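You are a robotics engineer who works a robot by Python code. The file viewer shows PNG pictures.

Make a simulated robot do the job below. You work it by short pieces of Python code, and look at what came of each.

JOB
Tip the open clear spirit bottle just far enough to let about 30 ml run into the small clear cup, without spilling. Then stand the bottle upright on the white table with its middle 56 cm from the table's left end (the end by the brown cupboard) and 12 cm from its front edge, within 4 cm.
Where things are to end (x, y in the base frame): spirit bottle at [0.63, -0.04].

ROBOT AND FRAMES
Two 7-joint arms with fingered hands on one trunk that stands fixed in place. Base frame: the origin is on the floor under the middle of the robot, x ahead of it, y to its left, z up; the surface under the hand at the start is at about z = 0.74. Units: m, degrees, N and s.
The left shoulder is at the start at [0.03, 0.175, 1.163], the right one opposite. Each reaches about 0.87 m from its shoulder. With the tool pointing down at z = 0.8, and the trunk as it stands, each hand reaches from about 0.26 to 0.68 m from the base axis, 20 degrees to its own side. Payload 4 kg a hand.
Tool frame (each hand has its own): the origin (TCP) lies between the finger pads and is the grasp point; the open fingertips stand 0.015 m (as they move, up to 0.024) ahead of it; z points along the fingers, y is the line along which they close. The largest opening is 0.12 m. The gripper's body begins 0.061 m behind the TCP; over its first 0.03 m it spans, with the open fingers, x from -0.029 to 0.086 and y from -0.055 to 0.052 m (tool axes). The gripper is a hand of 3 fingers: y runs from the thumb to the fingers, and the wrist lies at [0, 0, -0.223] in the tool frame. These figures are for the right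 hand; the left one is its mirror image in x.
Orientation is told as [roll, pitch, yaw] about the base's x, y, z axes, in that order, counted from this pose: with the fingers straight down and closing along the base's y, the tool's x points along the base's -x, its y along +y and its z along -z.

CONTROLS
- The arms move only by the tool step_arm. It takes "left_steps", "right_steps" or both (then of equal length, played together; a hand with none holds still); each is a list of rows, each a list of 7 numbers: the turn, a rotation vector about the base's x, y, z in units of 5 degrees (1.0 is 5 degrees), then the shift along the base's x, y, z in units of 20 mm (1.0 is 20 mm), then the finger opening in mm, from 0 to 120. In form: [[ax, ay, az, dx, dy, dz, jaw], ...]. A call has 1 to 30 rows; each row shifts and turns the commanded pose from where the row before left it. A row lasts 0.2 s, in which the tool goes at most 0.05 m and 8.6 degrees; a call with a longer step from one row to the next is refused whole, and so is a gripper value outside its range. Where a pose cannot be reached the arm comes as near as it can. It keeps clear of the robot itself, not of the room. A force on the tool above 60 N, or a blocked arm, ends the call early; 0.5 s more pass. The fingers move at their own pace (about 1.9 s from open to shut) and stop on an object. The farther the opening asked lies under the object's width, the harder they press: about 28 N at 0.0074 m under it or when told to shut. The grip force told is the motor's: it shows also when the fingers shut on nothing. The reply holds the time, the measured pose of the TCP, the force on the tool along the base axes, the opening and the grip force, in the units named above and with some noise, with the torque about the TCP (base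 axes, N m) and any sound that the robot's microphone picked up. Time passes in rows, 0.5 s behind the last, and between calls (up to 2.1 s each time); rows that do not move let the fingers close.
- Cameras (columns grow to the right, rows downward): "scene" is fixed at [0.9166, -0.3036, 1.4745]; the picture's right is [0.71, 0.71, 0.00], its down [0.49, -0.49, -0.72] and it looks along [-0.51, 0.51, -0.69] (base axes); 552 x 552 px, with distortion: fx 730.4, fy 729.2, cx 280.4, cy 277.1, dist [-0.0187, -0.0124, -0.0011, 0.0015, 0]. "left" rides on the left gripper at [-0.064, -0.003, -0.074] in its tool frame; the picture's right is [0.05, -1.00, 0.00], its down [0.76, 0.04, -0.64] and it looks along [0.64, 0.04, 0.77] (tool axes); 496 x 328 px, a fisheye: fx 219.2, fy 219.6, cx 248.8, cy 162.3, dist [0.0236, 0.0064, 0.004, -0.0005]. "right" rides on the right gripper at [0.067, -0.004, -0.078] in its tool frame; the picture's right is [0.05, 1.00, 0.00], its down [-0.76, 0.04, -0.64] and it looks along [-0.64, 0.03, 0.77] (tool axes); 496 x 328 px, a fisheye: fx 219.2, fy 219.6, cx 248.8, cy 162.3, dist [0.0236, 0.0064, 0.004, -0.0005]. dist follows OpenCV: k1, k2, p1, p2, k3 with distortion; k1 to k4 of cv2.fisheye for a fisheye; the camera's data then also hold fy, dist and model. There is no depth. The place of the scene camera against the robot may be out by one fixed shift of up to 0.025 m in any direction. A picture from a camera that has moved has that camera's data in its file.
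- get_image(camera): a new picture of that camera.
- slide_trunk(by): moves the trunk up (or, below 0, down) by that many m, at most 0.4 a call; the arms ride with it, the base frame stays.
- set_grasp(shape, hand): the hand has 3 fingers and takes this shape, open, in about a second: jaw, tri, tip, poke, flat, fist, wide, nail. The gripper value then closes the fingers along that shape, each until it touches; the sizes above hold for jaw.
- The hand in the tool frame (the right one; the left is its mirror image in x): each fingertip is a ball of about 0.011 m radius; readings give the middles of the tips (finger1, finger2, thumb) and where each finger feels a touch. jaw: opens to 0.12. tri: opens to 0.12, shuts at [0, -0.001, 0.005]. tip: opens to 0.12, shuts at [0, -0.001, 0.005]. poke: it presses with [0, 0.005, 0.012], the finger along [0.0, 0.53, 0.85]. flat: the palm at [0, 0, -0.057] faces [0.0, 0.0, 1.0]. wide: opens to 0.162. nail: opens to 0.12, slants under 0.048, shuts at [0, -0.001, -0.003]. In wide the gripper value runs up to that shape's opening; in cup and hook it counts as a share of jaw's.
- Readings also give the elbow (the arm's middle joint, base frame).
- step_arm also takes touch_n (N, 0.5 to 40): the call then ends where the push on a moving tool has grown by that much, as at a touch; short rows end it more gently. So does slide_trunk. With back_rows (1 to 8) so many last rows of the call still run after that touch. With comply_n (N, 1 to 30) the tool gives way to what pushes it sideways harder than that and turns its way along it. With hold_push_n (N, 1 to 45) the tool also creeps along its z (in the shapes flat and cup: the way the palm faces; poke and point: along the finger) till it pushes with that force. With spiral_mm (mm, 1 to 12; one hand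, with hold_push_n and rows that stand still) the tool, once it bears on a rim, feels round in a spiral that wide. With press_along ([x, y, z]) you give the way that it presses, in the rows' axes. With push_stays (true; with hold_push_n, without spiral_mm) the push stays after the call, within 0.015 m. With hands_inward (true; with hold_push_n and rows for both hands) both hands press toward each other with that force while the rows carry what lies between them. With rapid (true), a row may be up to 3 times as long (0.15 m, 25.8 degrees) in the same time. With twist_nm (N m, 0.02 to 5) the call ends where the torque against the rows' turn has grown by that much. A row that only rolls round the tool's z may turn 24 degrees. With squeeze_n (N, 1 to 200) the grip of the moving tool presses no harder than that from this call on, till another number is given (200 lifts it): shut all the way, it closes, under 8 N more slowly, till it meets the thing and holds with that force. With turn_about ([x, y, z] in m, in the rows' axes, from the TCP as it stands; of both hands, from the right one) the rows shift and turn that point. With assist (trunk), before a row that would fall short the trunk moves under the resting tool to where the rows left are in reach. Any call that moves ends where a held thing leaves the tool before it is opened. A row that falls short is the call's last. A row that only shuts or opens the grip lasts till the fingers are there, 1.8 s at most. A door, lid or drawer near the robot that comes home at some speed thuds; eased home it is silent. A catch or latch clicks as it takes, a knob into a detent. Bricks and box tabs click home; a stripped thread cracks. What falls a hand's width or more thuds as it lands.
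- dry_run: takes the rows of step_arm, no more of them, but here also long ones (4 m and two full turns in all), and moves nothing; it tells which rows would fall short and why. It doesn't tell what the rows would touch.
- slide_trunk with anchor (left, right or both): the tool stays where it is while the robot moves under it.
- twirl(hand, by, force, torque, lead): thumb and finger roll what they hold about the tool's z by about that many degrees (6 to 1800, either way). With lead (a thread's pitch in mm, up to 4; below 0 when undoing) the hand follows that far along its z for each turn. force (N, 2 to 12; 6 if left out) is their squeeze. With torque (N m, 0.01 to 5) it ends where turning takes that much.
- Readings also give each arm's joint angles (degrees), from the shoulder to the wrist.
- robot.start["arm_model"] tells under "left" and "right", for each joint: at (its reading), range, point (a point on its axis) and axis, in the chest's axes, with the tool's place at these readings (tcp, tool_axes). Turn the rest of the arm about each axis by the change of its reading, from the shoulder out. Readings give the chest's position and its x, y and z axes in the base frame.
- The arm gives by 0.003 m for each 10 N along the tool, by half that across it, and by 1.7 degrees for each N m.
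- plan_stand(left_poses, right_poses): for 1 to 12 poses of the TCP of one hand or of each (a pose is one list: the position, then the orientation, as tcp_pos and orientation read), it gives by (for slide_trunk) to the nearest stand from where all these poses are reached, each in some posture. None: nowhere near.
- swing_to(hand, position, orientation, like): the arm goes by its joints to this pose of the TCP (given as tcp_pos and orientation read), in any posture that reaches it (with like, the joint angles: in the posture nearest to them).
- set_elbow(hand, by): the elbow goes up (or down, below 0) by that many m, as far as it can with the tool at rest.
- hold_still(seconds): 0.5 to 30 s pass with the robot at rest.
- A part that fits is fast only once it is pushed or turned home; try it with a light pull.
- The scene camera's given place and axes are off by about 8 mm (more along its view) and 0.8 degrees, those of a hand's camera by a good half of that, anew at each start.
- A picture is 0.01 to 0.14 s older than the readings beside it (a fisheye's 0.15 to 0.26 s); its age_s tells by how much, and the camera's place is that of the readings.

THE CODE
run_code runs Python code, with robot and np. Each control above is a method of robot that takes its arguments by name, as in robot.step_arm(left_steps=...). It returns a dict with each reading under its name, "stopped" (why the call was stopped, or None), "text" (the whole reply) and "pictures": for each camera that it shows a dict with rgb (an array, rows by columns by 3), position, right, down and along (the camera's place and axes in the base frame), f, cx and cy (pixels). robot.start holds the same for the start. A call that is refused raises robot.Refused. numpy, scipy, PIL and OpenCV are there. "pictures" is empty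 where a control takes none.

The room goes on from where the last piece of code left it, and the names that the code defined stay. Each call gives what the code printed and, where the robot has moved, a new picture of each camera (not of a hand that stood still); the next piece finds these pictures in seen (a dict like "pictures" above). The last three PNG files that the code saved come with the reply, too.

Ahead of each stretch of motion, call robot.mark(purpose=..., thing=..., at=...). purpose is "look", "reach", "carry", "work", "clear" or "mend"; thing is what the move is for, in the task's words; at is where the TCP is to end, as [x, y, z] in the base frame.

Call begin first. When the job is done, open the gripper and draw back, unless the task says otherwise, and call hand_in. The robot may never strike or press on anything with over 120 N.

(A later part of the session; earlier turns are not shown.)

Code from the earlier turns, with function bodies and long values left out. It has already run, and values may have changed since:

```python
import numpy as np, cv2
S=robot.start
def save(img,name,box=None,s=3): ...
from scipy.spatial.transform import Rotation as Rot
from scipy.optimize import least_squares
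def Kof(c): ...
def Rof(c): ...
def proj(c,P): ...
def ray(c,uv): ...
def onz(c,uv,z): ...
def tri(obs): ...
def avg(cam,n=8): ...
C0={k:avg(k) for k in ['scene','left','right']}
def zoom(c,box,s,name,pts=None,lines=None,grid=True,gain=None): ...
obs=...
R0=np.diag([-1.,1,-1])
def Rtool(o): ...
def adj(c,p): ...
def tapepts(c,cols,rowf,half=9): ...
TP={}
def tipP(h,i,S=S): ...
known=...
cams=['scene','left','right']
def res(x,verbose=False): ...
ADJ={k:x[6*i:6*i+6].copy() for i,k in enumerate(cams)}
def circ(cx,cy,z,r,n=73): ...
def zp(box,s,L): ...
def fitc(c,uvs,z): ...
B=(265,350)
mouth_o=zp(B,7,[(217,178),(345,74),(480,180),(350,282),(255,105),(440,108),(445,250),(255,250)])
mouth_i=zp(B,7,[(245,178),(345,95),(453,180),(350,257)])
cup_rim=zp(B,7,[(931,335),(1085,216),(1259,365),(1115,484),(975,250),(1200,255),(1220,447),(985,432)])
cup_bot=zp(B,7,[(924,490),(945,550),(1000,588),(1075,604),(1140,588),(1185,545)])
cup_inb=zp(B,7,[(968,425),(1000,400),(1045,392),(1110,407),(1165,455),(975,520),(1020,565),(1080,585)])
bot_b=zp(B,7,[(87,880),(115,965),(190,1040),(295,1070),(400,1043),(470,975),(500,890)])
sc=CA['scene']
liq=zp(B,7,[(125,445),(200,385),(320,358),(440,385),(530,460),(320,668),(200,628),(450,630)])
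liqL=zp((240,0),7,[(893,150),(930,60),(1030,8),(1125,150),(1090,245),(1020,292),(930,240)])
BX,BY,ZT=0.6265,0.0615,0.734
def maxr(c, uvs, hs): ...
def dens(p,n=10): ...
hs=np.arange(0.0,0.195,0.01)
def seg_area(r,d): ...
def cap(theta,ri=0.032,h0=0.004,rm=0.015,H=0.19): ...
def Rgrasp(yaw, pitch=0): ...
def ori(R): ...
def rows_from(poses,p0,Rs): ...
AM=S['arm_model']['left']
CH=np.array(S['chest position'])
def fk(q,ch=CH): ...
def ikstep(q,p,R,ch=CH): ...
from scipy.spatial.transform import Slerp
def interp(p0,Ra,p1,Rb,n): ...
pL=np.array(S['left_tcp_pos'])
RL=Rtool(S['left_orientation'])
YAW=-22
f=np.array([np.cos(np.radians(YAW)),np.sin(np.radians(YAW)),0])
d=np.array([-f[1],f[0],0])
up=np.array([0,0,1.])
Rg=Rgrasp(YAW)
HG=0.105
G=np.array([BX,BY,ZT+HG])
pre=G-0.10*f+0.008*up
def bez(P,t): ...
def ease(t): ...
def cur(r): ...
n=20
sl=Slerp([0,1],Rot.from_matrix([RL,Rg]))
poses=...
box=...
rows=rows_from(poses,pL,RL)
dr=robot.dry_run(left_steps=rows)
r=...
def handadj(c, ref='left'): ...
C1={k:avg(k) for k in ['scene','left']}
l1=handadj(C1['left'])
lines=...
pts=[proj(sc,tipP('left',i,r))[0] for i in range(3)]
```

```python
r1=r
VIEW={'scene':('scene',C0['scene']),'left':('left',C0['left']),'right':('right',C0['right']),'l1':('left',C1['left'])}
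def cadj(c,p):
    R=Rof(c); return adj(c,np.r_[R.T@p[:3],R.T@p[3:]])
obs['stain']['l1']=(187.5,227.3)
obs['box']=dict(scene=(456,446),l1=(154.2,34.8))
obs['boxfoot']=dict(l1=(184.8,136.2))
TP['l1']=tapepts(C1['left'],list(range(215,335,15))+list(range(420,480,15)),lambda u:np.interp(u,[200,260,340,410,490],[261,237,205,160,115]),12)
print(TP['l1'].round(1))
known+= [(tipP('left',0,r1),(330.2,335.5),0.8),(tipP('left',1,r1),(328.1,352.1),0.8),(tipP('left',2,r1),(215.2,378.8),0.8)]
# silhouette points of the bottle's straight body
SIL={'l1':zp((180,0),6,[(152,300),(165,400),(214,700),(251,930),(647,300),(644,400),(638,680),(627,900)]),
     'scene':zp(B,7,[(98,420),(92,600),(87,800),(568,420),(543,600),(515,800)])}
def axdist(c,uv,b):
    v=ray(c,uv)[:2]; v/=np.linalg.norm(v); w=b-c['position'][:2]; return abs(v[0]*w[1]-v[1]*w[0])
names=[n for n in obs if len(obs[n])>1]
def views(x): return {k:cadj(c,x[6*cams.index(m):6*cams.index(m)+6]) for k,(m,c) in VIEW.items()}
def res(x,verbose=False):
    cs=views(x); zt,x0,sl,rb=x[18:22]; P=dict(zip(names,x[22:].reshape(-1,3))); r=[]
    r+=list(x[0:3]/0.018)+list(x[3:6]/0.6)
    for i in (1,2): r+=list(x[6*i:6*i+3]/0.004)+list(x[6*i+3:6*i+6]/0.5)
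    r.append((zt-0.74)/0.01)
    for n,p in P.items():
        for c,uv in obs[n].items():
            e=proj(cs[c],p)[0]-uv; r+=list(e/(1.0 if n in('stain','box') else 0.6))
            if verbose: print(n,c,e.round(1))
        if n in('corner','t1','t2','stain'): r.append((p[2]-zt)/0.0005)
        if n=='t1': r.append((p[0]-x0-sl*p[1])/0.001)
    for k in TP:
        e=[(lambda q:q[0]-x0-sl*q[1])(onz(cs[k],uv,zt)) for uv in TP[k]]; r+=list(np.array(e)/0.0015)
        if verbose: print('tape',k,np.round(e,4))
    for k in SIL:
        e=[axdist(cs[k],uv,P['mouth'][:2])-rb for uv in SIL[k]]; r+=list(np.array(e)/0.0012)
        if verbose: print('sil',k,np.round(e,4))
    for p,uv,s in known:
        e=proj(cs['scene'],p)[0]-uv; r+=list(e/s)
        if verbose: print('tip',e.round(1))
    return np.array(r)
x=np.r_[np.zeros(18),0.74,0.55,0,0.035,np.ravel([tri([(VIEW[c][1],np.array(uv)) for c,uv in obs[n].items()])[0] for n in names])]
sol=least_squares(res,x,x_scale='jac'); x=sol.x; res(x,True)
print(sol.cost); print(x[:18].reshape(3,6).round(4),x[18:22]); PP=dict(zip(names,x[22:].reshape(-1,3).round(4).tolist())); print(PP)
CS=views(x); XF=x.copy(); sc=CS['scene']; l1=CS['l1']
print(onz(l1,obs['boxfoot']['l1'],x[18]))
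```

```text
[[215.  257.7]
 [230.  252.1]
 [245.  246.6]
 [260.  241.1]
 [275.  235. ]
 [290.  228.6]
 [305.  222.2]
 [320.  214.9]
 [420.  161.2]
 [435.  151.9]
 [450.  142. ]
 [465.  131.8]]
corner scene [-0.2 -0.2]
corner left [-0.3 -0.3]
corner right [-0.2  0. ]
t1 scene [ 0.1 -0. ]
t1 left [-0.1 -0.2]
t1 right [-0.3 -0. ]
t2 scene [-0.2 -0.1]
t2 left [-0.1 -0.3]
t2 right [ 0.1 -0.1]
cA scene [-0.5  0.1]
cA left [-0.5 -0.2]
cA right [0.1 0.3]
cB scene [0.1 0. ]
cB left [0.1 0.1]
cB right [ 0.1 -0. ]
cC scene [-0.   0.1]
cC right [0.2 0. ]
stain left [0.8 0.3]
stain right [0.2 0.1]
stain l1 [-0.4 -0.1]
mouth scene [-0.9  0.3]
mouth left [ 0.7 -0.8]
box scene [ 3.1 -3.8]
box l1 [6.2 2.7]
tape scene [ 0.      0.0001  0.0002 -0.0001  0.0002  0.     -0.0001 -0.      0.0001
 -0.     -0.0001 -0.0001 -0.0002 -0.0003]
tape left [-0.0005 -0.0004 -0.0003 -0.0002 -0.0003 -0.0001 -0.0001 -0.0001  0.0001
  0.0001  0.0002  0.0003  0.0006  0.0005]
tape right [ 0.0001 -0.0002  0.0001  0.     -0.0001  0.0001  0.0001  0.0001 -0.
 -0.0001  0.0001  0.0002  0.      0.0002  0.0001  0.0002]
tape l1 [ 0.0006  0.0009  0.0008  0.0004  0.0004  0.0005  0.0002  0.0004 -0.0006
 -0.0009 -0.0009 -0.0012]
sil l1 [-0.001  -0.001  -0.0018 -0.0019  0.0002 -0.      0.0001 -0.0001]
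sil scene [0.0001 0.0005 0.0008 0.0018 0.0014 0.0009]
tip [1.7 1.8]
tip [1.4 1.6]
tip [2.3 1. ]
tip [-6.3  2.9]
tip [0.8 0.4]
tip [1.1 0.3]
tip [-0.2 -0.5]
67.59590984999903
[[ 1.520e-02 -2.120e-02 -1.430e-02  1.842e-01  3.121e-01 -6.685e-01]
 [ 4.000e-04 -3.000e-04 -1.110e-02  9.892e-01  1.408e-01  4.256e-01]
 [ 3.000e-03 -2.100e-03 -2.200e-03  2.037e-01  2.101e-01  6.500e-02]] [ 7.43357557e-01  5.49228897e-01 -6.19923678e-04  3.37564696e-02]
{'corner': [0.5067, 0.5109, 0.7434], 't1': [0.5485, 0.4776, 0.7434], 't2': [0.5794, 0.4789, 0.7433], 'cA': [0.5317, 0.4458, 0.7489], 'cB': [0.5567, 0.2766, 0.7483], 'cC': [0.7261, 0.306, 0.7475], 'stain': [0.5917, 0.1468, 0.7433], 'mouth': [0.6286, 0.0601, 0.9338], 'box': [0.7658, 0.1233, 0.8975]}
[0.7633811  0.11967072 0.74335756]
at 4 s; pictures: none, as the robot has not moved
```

```python
del obs['box']; known=[k for i,k in enumerate(known) if i!=3]
names=[n for n in obs if len(obs[n])>1]
x=np.r_[np.zeros(18),0.74,0.55,0,0.035,np.ravel([PP[n] for n in names])]
sol=least_squares(res,x,x_scale='jac'); x=sol.x; res(x,True)
print(sol.cost); print(x[:18].reshape(3,6).round(4),x[18:22]); PP=dict(zip(names,x[22:].reshape(-1,3).round(4).tolist())); print(PP)
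cov=np.linalg.inv(sol.jac.T@sol.jac); print(np.sqrt(np.diag(cov))[18:].round(4))
CS=views(x); XF=x.copy(); sc=CS['scene']; l1=CS['l1']; ZT=x[18]; BX,BY,ZM=PP['mouth']
print('boxfoot',onz(l1,obs['boxfoot']['l1'],ZT),onz(l1,(309,103),ZT), tri([(l1,np.array((164,44.))),(sc,np.array((456,446.)))]))
print('mouth',fitc(sc,mouth_o,ZM),fitc(sc,mouth_i,ZM),'botb',fitc(sc,bot_b,ZT+0.005))
print('cupbot',fitc(sc,cup_bot,ZT))
for h in (0.04,0.045,0.05): print('cuprim',h,fitc(sc,cup_rim,ZT+h))
for h in (0.002,0.004,0.006): print('cupin',h,fitc(sc,cup_inb,ZT+h))
cupL=zp((240,0),7,[(145,0),(180,25),(230,37),(280,25),(318,0)])
print('cupL',fitc(CS['left'],cupL,ZT))
liq1=zp((180,0),6,[(215,515),(280,478),(370,456),(450,450),(540,460),(610,490)])
for h in (0.105,0.11,0.115): print('liq',h,fitc(l1,liq1,ZT+h),fitc(sc,liq,ZT+h),fitc(CS['left'],liqL,ZT+h))
sA=dens(zp((180,0),6,[(250,0),(205,70),(170,140),(150,215),(152,300),(165,400),(190,510),(214,700),(251,930),(275,1070),(320,1135),(430,1175)]))
sB=dens(zp((180,0),6,[(515,0),(570,60),(610,120),(638,185),(647,300),(644,400),(638,680),(627,900),(612,1060),(560,1135),(430,1175)]))
print(hs); print(maxr(l1,sA,hs)); print(maxr(l1,sB,hs))
lines=[proj(l1,circ(BX,BY,ZT+h,rr)) for h,rr in [(0,0.03),(0.11,0.032),(0.14,0.034),(ZM-ZT,0.019)]]
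zoom(C1['left'],(180,0,320,210),6,'c.png',lines=lines)
```

```text
corner scene [-0.2 -0.2]
corner left [-0.1 -0.2]
corner right [-0.1  0.1]
t1 scene [ 0.2 -0.1]
t1 left [ 0.1 -0. ]
t1 right [-0.2  0. ]
t2 scene [ 0.  -0.1]
t2 left [ 0.1 -0.1]
t2 right [ 0.1 -0. ]
cA scene [-0.4  0.2]
cA left [-0.4 -0.1]
cA right [0.1 0.2]
cB scene [0.2 0.1]
cB left [0.1 0.2]
cB right [ 0.  -0.1]
cC scene [ 0. -0.]
cC right [-0. -0.]
stain left [0.3 0.4]
stain right [0.5 0.2]
stain l1 [-0.  -0.2]
mouth scene [-0.3  0. ]
mouth left [ 0.1 -0.3]
tape scene [-0.0002 -0.0001  0.     -0.0002  0.     -0.0001 -0.0002 -0.0002  0.
 -0.0001 -0.0001 -0.     -0.0002 -0.0002]
tape left [-0.0001 -0.     -0.      0.0001 -0.0001  0.0001  0.     -0.0001  0.0001
  0.      0.0001  0.0001  0.0003  0.0001]
tape right [ 0.     -0.0003  0.      0.     -0.0001  0.0001  0.0001  0.0001 -0.
 -0.0001  0.0001  0.0002  0.0001  0.0003  0.0002  0.0003]
tape l1 [ 0.0001  0.0004  0.0004  0.0001  0.0001  0.0002 -0.      0.0003 -0.0002
 -0.0003 -0.0002 -0.0002]
sil l1 [-0.0003 -0.0002 -0.0008 -0.0007 -0.     -0.0003 -0.0003 -0.0007]
sil scene [ 0.0002  0.0007  0.0009  0.001   0.0005 -0.0001]
tip [0.8 0.1]
tip [-0.2  0.5]
tip [0.7 0.1]
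tip [0.2 0. ]
tip [0.5 0.2]
tip [-0.8 -0.5]
16.331133989040193
[[ 1.250e-02 -1.300e-02 -1.330e-02  7.195e-01  5.637e-01 -4.693e-01]
 [ 4.000e-04 -2.200e-03 -1.500e-02  5.560e-01 -1.799e-01  4.185e-01]
 [ 2.800e-03 -1.700e-03 -2.500e-03  3.094e-01  2.470e-01  1.926e-01]] [0.74299304 0.54883387 0.00078629 0.03402222]
{'corner': [0.507, 0.5154, 0.743], 't1': [0.5489, 0.4814, 0.743], 't2': [0.5801, 0.4823, 0.743], 'cA': [0.532, 0.4496, 0.7481], 'cB': [0.5568, 0.2786, 0.7478], 'cC': [0.7266, 0.3062, 0.7473], 'stain': [0.5918, 0.1491, 0.7429], 'mouth': [0.6294, 0.0601, 0.9327]}
[0.0015 0.0009 0.0037 0.0004 0.0024 0.0027 0.0016 0.002  0.0025 0.0016
 0.002  0.0025 0.0016 0.0022 0.0028 0.0027 0.0015 0.0016 0.0019 0.0014
 0.003  0.0032 0.0014 0.0012 0.0016 0.0008 0.0009 0.0013]
boxfoot [0.76520236 0.1225879  0.74299304] [ 0.77452667 -0.12087289  0.74299304] (array([0.76491403, 0.12172565, 0.88952704]), [array([0.5, 0.2]), array([ 0.5, -0.6])])
mouth (array([0.6295, 0.0606, 0.0186]), np.float64(0.0004)) (array([0.6293, 0.0609, 0.0147]), np.float64(0.0)) botb (array([0.628 , 0.0607, 0.0339]), np.float64(0.0007))
cupbot (array([0.6675, 0.2176, 0.0239]), np.float64(0.0007))
cuprim 0.04 (array([0.6672, 0.2204, 0.0286]), np.float64(0.0007))
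cuprim 0.045 (array([0.6691, 0.2168, 0.0284]), np.float64(0.0007))
cuprim 0.05 (array([0.6709, 0.2132, 0.0282]), np.float64(0.0007))
cupin 0.002 (array([0.6685, 0.2192, 0.0203]), np.float64(0.0013))
cupin 0.004 (array([0.6691, 0.2178, 0.0203]), np.float64(0.0013))
cupin 0.006 (array([0.6698, 0.2164, 0.0202]), np.float64(0.0013))
cupL (array([0.6701, 0.2137, 0.029 ]), np.float64(0.0003))
liq 0.105 (array([0.6503, 0.0519, 0.0342]), np.float64(0.0005)) (array([0.6262, 0.0645, 0.0301]), np.float64(0.0029)) (array([0.6286, 0.055 , 0.0301]), np.float64(0.0017))
liq 0.11 (array([0.637 , 0.0571, 0.0319]), np.float64(0.0004)) (array([0.6285, 0.0617, 0.0299]), np.float64(0.0029)) (array([0.6287, 0.0582, 0.0296]), np.float64(0.0017))
liq 0.115 (array([0.6237, 0.0622, 0.0296]), np.float64(0.0004)) (array([0.6308, 0.059 , 0.0296]), np.float64(0.0028)) (array([0.6288, 0.0613, 0.0292]), np.float64(0.0016))
[0.   0.01 0.02 0.03 0.04 0.05 0.06 0.07 0.08 0.09 0.1  0.11 0.12 0.13
 0.14 0.15 0.16 0.17 0.18 0.19]
[0.0264 0.0327 0.0335 0.0335 0.0334 0.0334 0.0334 0.0333 0.0334 0.0333
 0.033  0.0328 0.0328 0.0335 0.0338 0.0337 0.0326 0.029  0.0246 0.0427]
[0.0251 0.0318 0.0326 0.0329 0.0333 0.0334 0.0334 0.0335 0.0336 0.0338
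 0.0336 0.0338 0.0336 0.0338 0.0339 0.0336 0.0328 0.0289 0.0507 0.1174]
at 4 s; pictures: c.png
```

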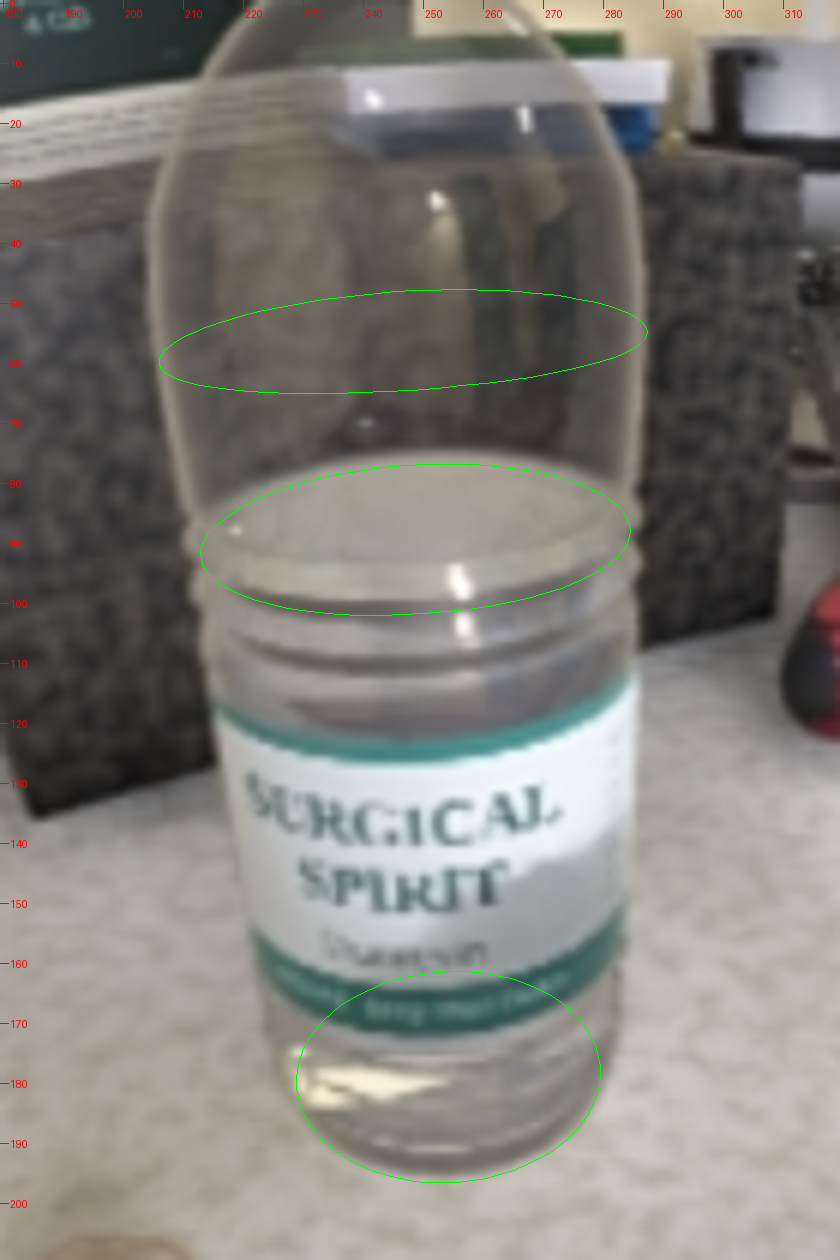

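```python
BX,BY=0.629,0.0603
G=np.array([BX,BY,0.846]); p0,Rs=cur(r1)
n=8
poses=[(p0+(G-p0)*ease(t),Rg,120-24*t) for t in np.arange(1,n+1)/n]+[(G,Rg,0),(G,Rg,0),(G,Rg,0)]
robot.mark(purpose='reach',thing='spirit bottle',at=[float(v) for v in G])
r=robot.step_arm(left_steps=rows_from(poses,p0,Rs),squeeze_n=16); r2=r
def show(r): print('\n'.join(l for l in r['text'].split('\n') if not l.startswith(('right_','chest axes','trunk'))))
show(r)
```

```text
clock: 8.9
left_tcp_pos: [0.6303, 0.0611, 0.844]
left_orientation: [-118.3, -89.9, 96.5]
left_wrist_force: [0.4, 0.5, 1.0]
left_mean force: [0.58, -0.52, 0.54]
left_moment: [-0.02, -0.01, 0.01]
left_grip_width: 0.0607
left_gripper_force: 15.7
left_shape: jaw
left_fingertips: [[-0.0144, 0.0415, 0.0044], [0.0144, 0.0413, 0.0045], [0.0005, -0.0431, 0.0029]]
left_touch: [[-0.015, 0.0327, 0.0036], [0.0149, 0.0331, 0.0036], [0.0003, -0.0341, 0.0004]]
left_joint angles: [9.3, 84.9, -2.5, 89.7, -30.8, -79.4, 76.4]
left_elbow: [0.3568, 0.2249, 1.138]
left joints allow a turn about the tool's z of: [310.0, -150.0]
chest position: [0.0003, 0.0006, 1.1617]
at 9 s; pictures: scene, left
```

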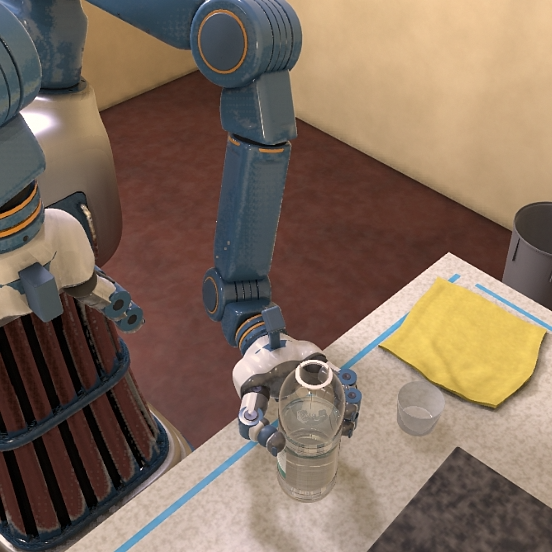

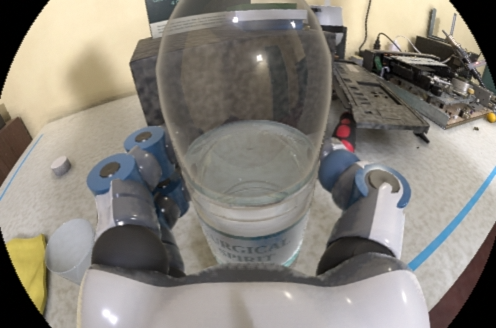

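```python
C2={k:avg(k) for k in ['scene','left']}
l2=cadj(C2['left'],XF[6:12])
CX,CY=0.6685,0.217
lines=[proj(l2,circ(CX,CY,ZT+h,rr)) for h,rr in[(0,0.024),(0.044,0.0285)]]
zoom(C2['left'],(20,190,130,310),9,'a.png',lines=lines)
zoom(C2['scene'],(225,320,385,510),6,'b.png',lines=[proj(sc,circ(BX,BY,ZM,0.0186))],pts=[proj(sc,tipP('left',i,r2))[0] for i in range(3)])
zoom(C2['left'],(80,0,420,300),4,'c.png',lines=[proj(l2,circ(BX,BY,ZT+0.112,0.031))])
g=robot.get_image(camera='scene'); print(g.keys()); print(g['text'])
```

```text
dict_keys(['stopped', 'text', 'taken', 'pictures'])
taken
at 9 s; pictures: a.png, b.png, c.png
```

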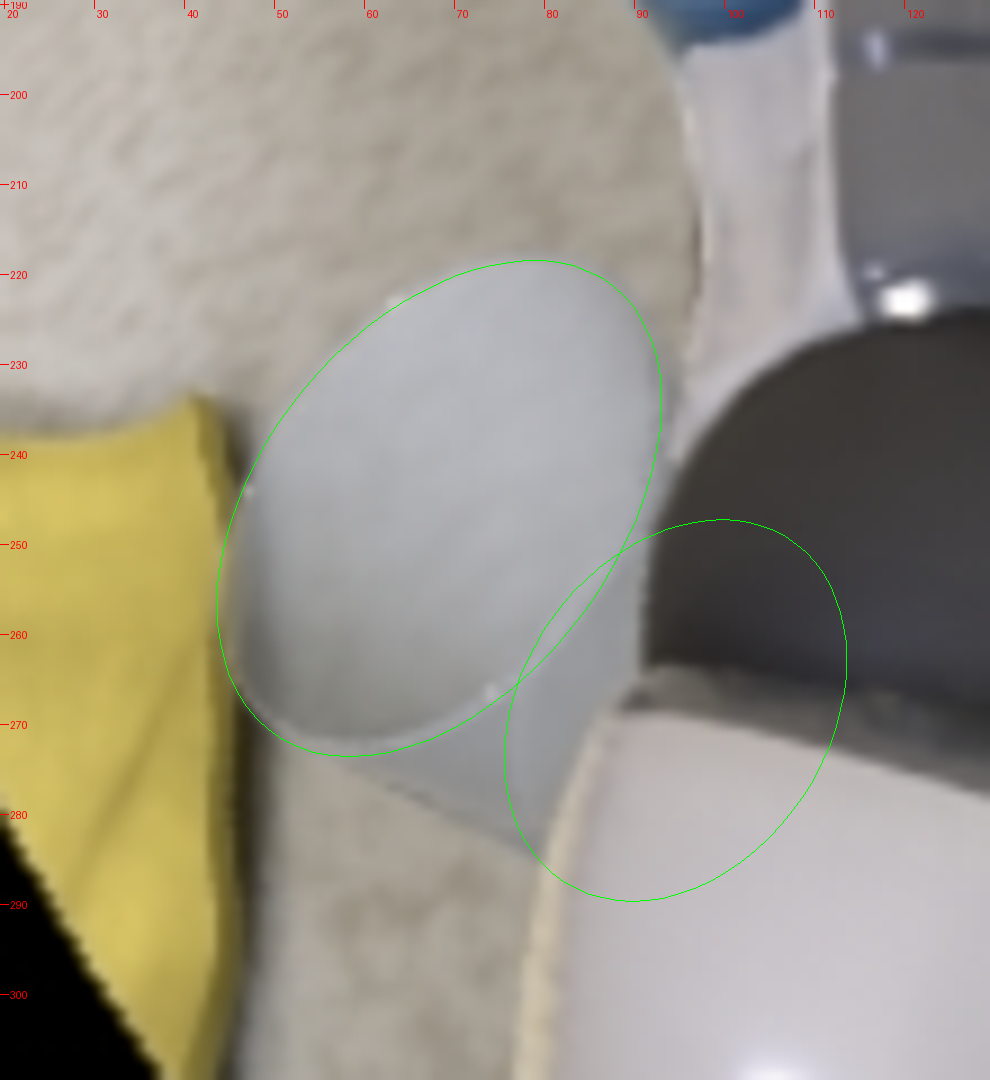

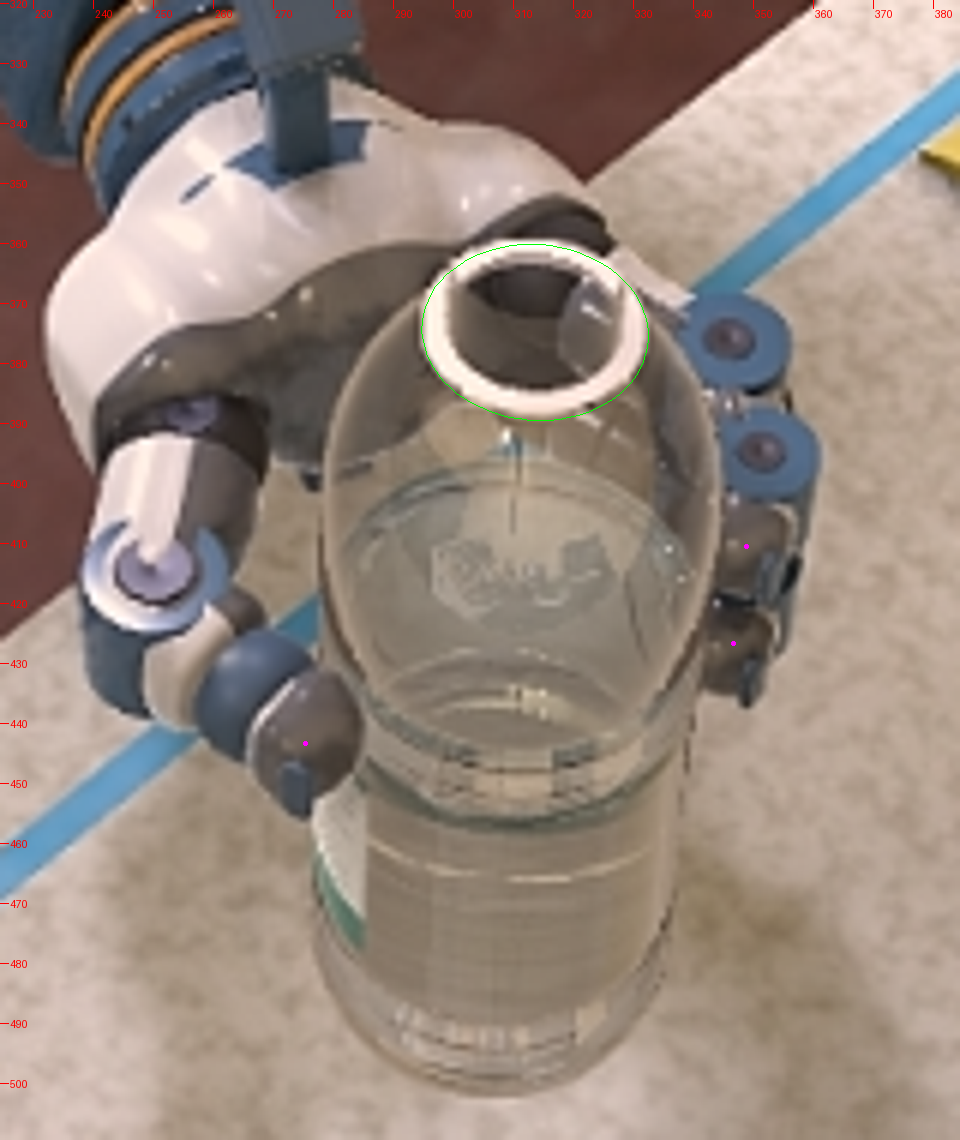

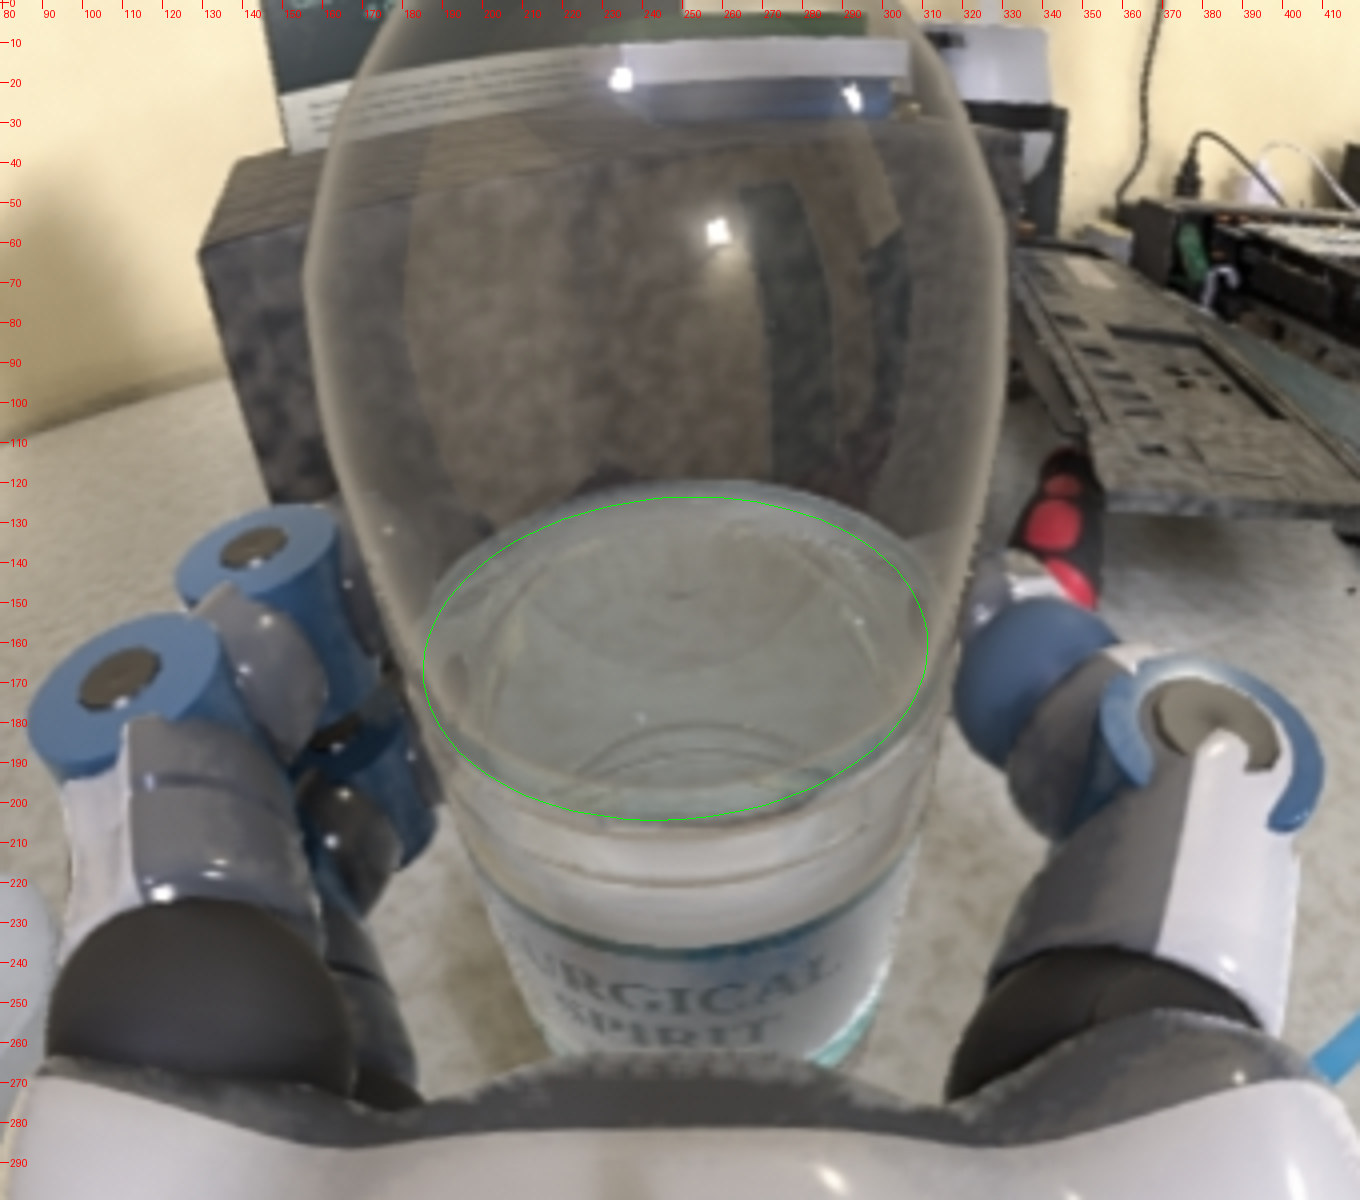

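```python
print('finger outer',[(onz(sc,uv,0.868)-G)@d for uv in [(360,396),(355,376)]])
SM=0.0885; OFF=-0.001*f-0.001*d
def Rth(th): return Rot.from_rotvec(-f*np.radians(th)).as_matrix()
LIP=SM*up+OFF+0.017*d
AIM=np.array([CX,CY,0])-0.009*d
def pourpose(th):
    t=np.radians(th); p=AIM-Rth(th)@LIP
    a=ZT+0.014+0.101*np.cos(t)+0.034*np.sin(t); b=0.823
    p[2]=max(a,b)
    return p,Rth(th)@Rg
def clear(p,th):
    t=np.radians(th); return round(p[2]-0.101*np.cos(t)-0.034*np.sin(t)-ZT,3),round(p[2]-0.067*np.sin(t)-0.028*np.cos(t)-ZT,3)
p0,Rs=cur(r2); Pf,_=pourpose(62); n=24; poses=[]
for t in np.arange(1,n+1)/n:
    th=62*ease(np.clip((t-0.12)/0.88,0,1))
    p=bez([p0,p0+0.055*up,Pf+0.035*up-0.01*d,Pf],0.5*ease(t)+0.5*(1-(1-t)**2)*min(1,t*6))
    poses.append((p,Rth(th)@Rg,0)); print(round(th,1),p.round(3),clear(p,th))
rows=rows_from(poses,p0,Rs)
dr=robot.dry_run(left_steps=rows+rows_from([(*pourpose(th),0) for th in (68,74,80,86)],*poses[-1][:2])); print(dr['text'])
if 'every row is in reach' in dr['text']:
    robot.mark(purpose='carry',thing='spirit bottle to the small clear cup',at=[float(v) for v in Pf])
    r=robot.step_arm(left_steps=rows); r3=r; show(r)
```

```text
finger outer [np.float64(0.058567655358846345), np.float64(0.06636021987632602)]
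0.0 [0.63  0.061 0.846] (np.float64(0.002), np.float64(0.075))
0.0 [0.63  0.062 0.852] (np.float64(0.008), np.float64(0.081))
0.0 [0.63  0.063 0.859] (np.float64(0.015), np.float64(0.088))
0.5 [0.63  0.067 0.867] (np.float64(0.022), np.float64(0.095))
1.7 [0.63 0.07 0.87] (np.float64(0.025), np.float64(0.097))
3.7 [0.63  0.074 0.873] (np.float64(0.027), np.float64(0.097))
6.2 [0.63  0.078 0.874] (np.float64(0.027), np.float64(0.096))
9.2 [0.631 0.083 0.874] (np.float64(0.026), np.float64(0.093))
12.6 [0.631 0.088 0.874] (np.float64(0.025), np.float64(0.089))
16.4 [0.631 0.093 0.872] (np.float64(0.023), np.float64(0.084))
20.4 [0.631 0.098 0.87 ] (np.float64(0.021), np.float64(0.078))
24.7 [0.631 0.103 0.867] (np.float64(0.018), np.float64(0.071))
29.1 [0.631 0.108 0.864] (np.float64(0.016), np.float64(0.064))
33.5 [0.632 0.112 0.86 ] (np.float64(0.014), np.float64(0.057))
37.8 [0.632 0.116 0.857] (np.float64(0.013), np.float64(0.05))
42.1 [0.632 0.119 0.853] (np.float64(0.012), np.float64(0.044))
46.1 [0.633 0.122 0.849] (np.float64(0.012), np.float64(0.038))
49.8 [0.633 0.124 0.846] (np.float64(0.011), np.float64(0.033))
53.2 [0.633 0.126 0.842] (np.float64(0.012), np.float64(0.029))
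56.2 [0.633 0.127 0.84 ] (np.float64(0.012), np.float64(0.025))
58.6 [0.634 0.128 0.837] (np.float64(0.013), np.float64(0.023))
60.4 [0.634 0.128 0.836] (np.float64(0.013), np.float64(0.021))
61.6 [0.634 0.129 0.835] (np.float64(0.014), np.float64(0.02))
62.0 [0.634 0.129 0.834] (np.float64(0.014), np.float64(0.019))
every row is in reach
left fingertips at the last pose, as now bent (base frame): [[0.642, 0.141, 0.785], [0.631, 0.113, 0.783], [0.632, 0.122, 0.868]]
clock: 14.6
left_tcp_pos: [0.6316, 0.129, 0.8367]
left_orientation: [-90.0, -28.3, 68.1]
left_wrist_force: [-1.0, -0.3, -4.6]
left_moment: [0.11, -0.03, 0.03]
left_grip_width: 0.059
left_gripper_force: 15.2
left_shape: jaw
left_fingertips: [[-0.0163, 0.04, 0.0044], [0.0146, 0.0398, 0.0049], [0.0006, -0.0421, 0.0035]]
left_touch: [[-0.0154, 0.0322, 0.0024], [0.0149, 0.0328, 0.0034], [0.0005, -0.0319, 0.0]]
left_joint angles: [27.0, 83.8, 8.2, 87.0, -47.9, -70.3, 134.4]
left_elbow: [0.3321, 0.3127, 1.1125]
left joints allow a turn about the tool's z of: [360.0, -60.0]
chest position: [0.0004, -0.0, 1.1626]
at 15 s; pictures: scene, left
```

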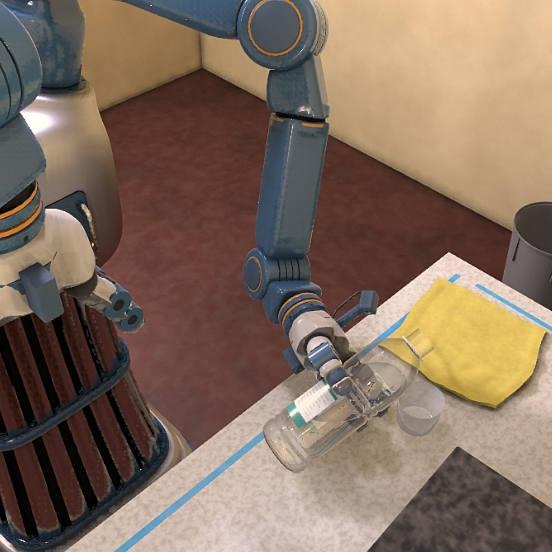

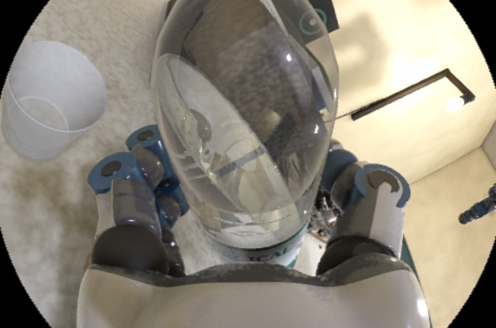

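```python
h=robot.hold_still(seconds=4); show(h)
C3={k:avg(k) for k in ['scene','left']}
l3=cadj(C3['left'],XF[6:12])
def bcirc(p,R,s,rr,n=49):
    M=R@Rg.T; t=np.linspace(0,2*np.pi,n)
    return p+(OFF+s*up+rr*(np.outer(np.cos(t),f)+np.outer(np.sin(t),d)))@M.T
p3,R3=cur(h)
prof=[(SM,0.0186),(0.049,0.034),(-0.092,0.034)]
cupl=lambda c:[proj(c,circ(CX,CY,ZT+h,rr)) for h,rr in[(0,0.024),(0.044,0.0285)]]
zoom(C3['scene'],(250,290,460,490),6,'b.png',lines=[proj(sc,bcirc(p3,R3,s,rr)) for s,rr in prof])
zoom(C3['left'],(0,20,130,180),8,'a.png',lines=cupl(l3))
zoom(C3['left'],(0,20,130,180),8,'c.png',gain=2.5)
```

```text
clock: 18.6
left_tcp_pos: [0.6316, 0.129, 0.8367]
left_orientation: [-90.0, -28.3, 68.1]
left_wrist_force: [0.1, 0.5, -4.0]
left_mean force: [-0.05, 0.03, -3.38]
left_moment: [0.09, -0.04, -0.01]
left_grip_width: 0.059
left_gripper_force: 15.6
left_shape: jaw
left_fingertips: [[-0.0138, 0.0394, 0.0051], [0.0158, 0.0389, 0.0043], [0.0006, -0.0421, 0.0035]]
left_touch: [[-0.0132, 0.0316, 0.0027], [0.0159, 0.0321, 0.0016], [0.0002, -0.0325, 0.0012]]
left_joint angles: [27.0, 83.8, 8.2, 87.0, -47.9, -70.3, 134.3]
left_elbow: [0.3328, 0.3159, 1.1123]
chest position: [0.0005, 0.0001, 1.1626]
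at 19 s; pictures: scene, b.png, a.png, c.png
```

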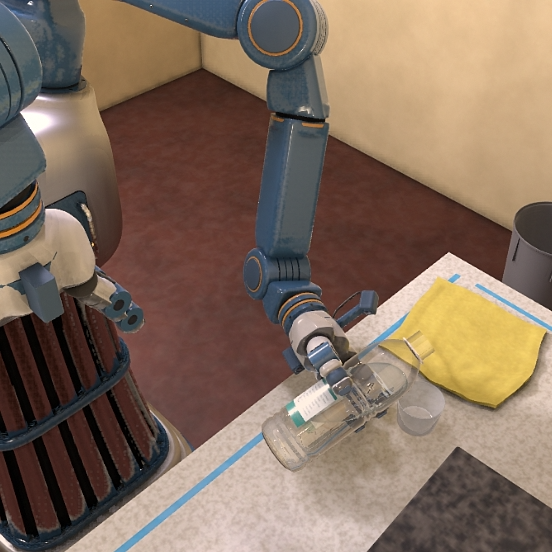

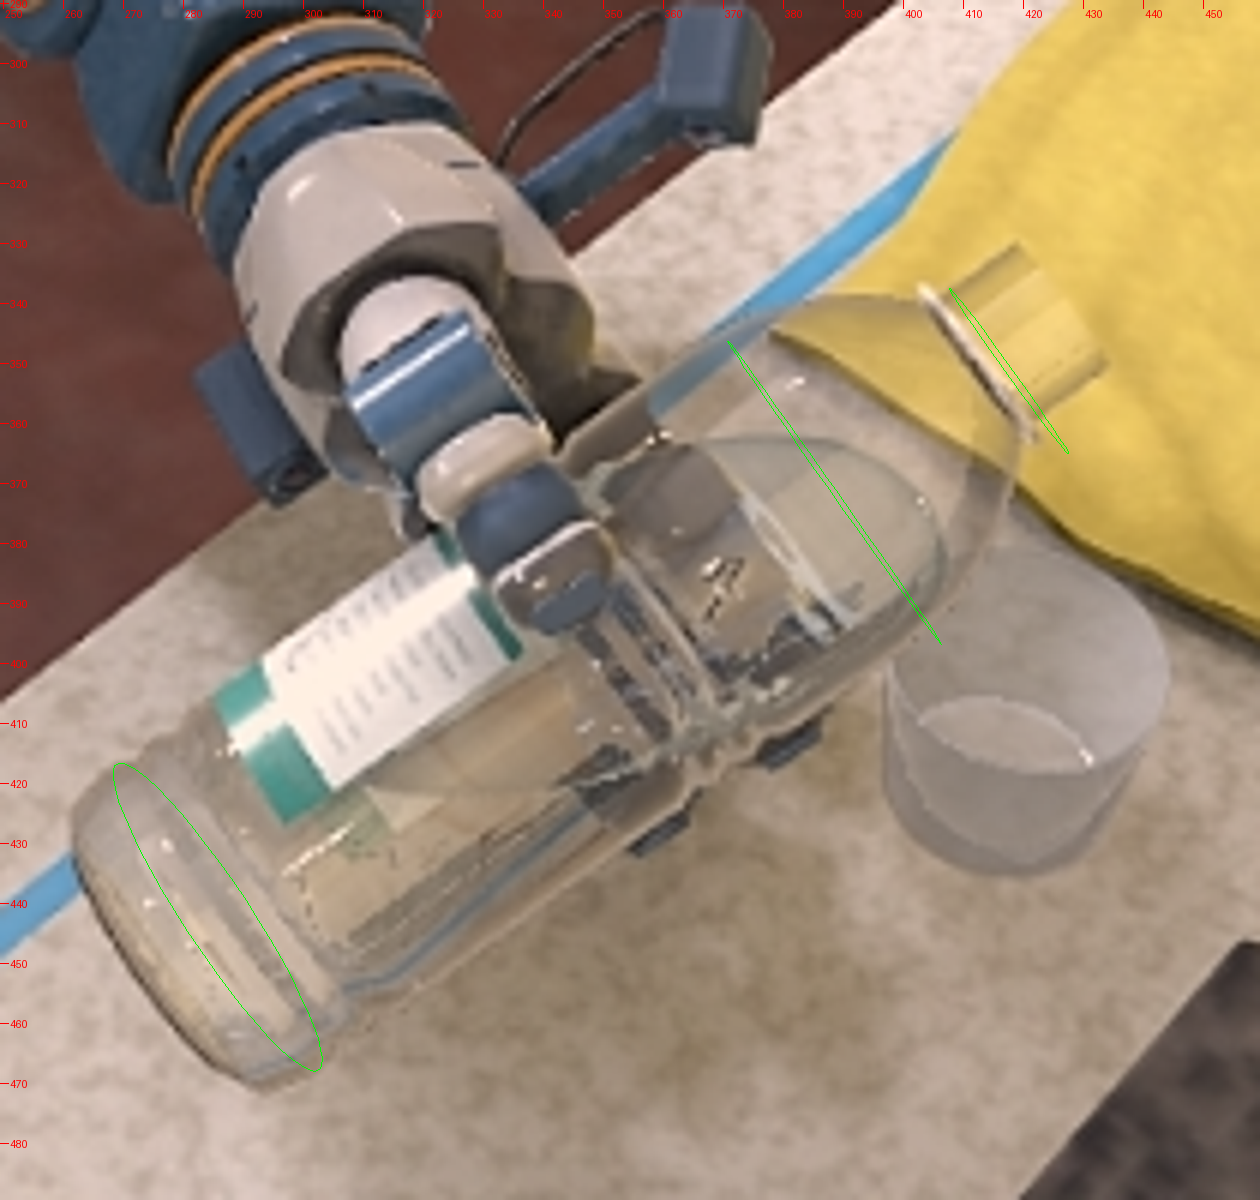

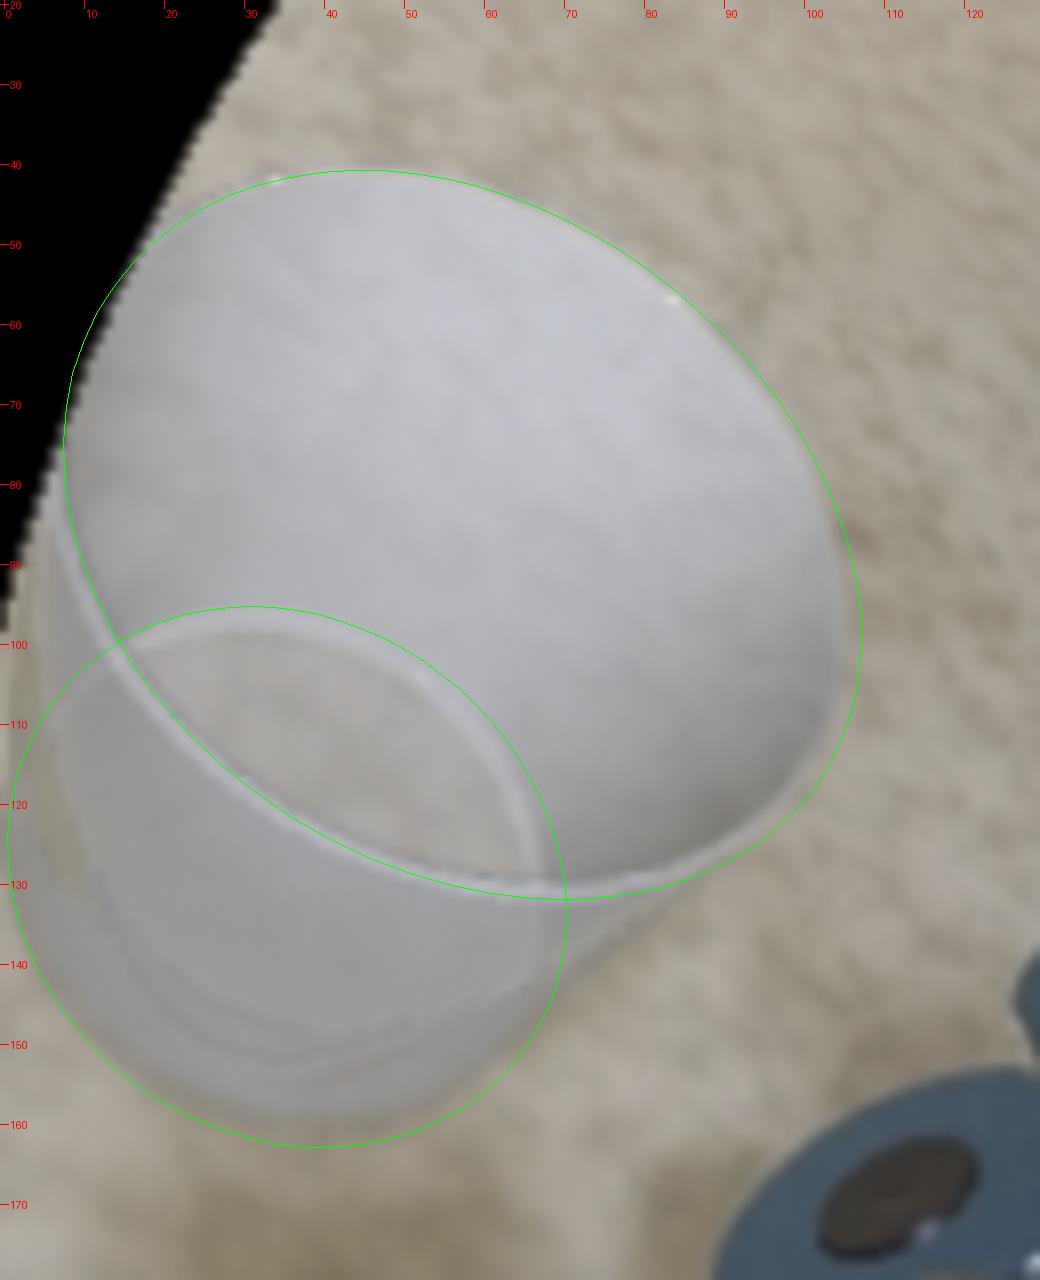

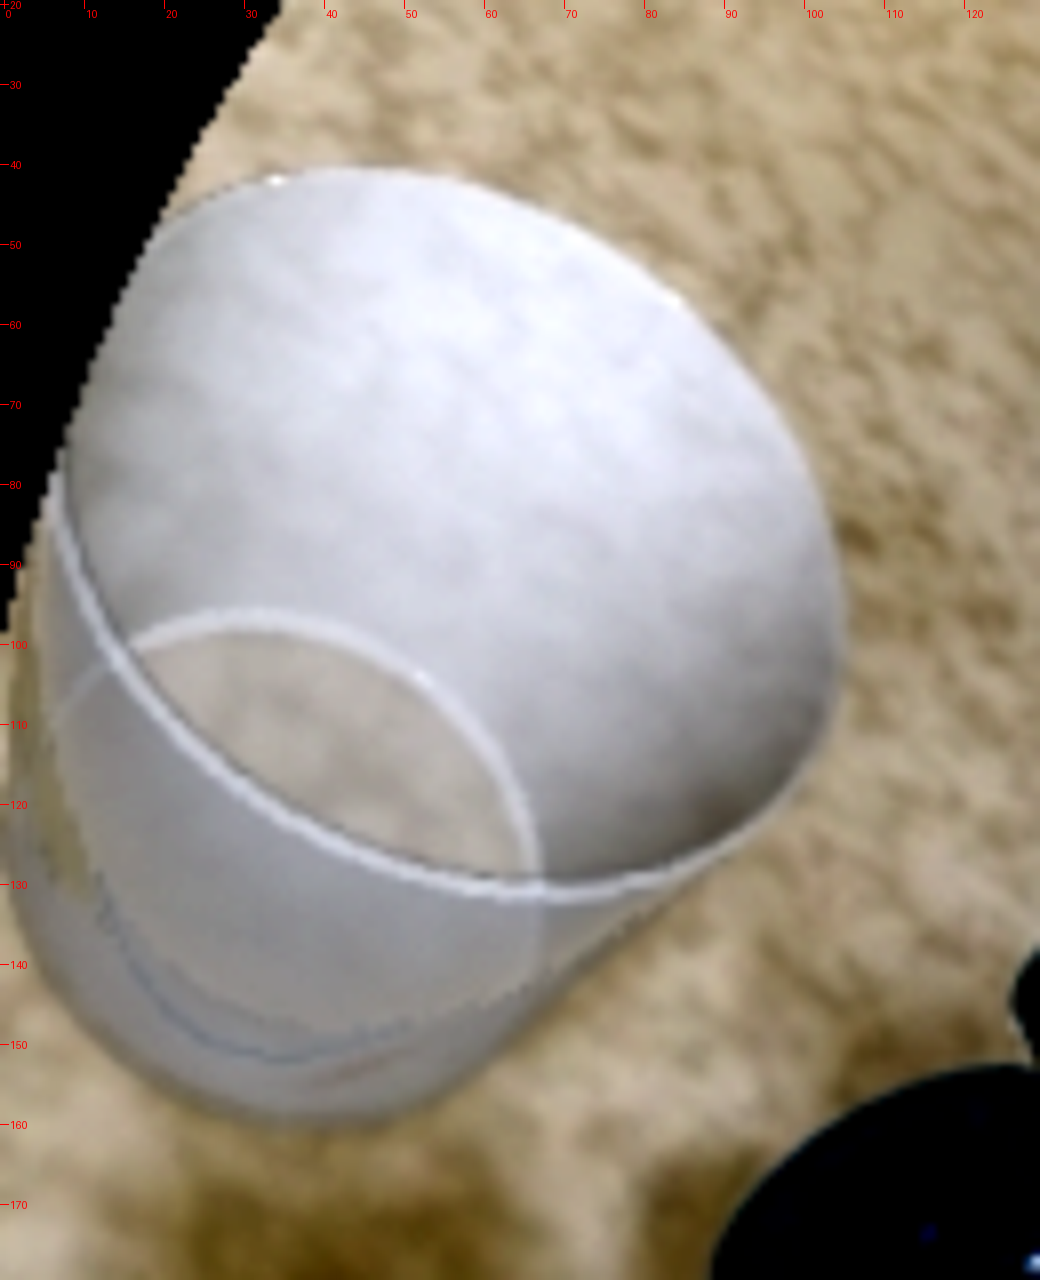

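```python
zoom(C3['left'],(120,0,380,290),4,'a.png',lines=[proj(l3,bcirc(p3,R3,s,rr)) for s,rr in [(0.049,0.034),(0.03,0.034),(0,0.034),(-0.02,0.034)]])
zoom(C3['scene'],(355,320,445,410),12,'b.png',gain=1.8)
zoom(C3['scene'],(255,380,375,480),10,'c.png',gain=1.8)
```

```text
at 19 s; pictures: a.png, b.png, c.png
```

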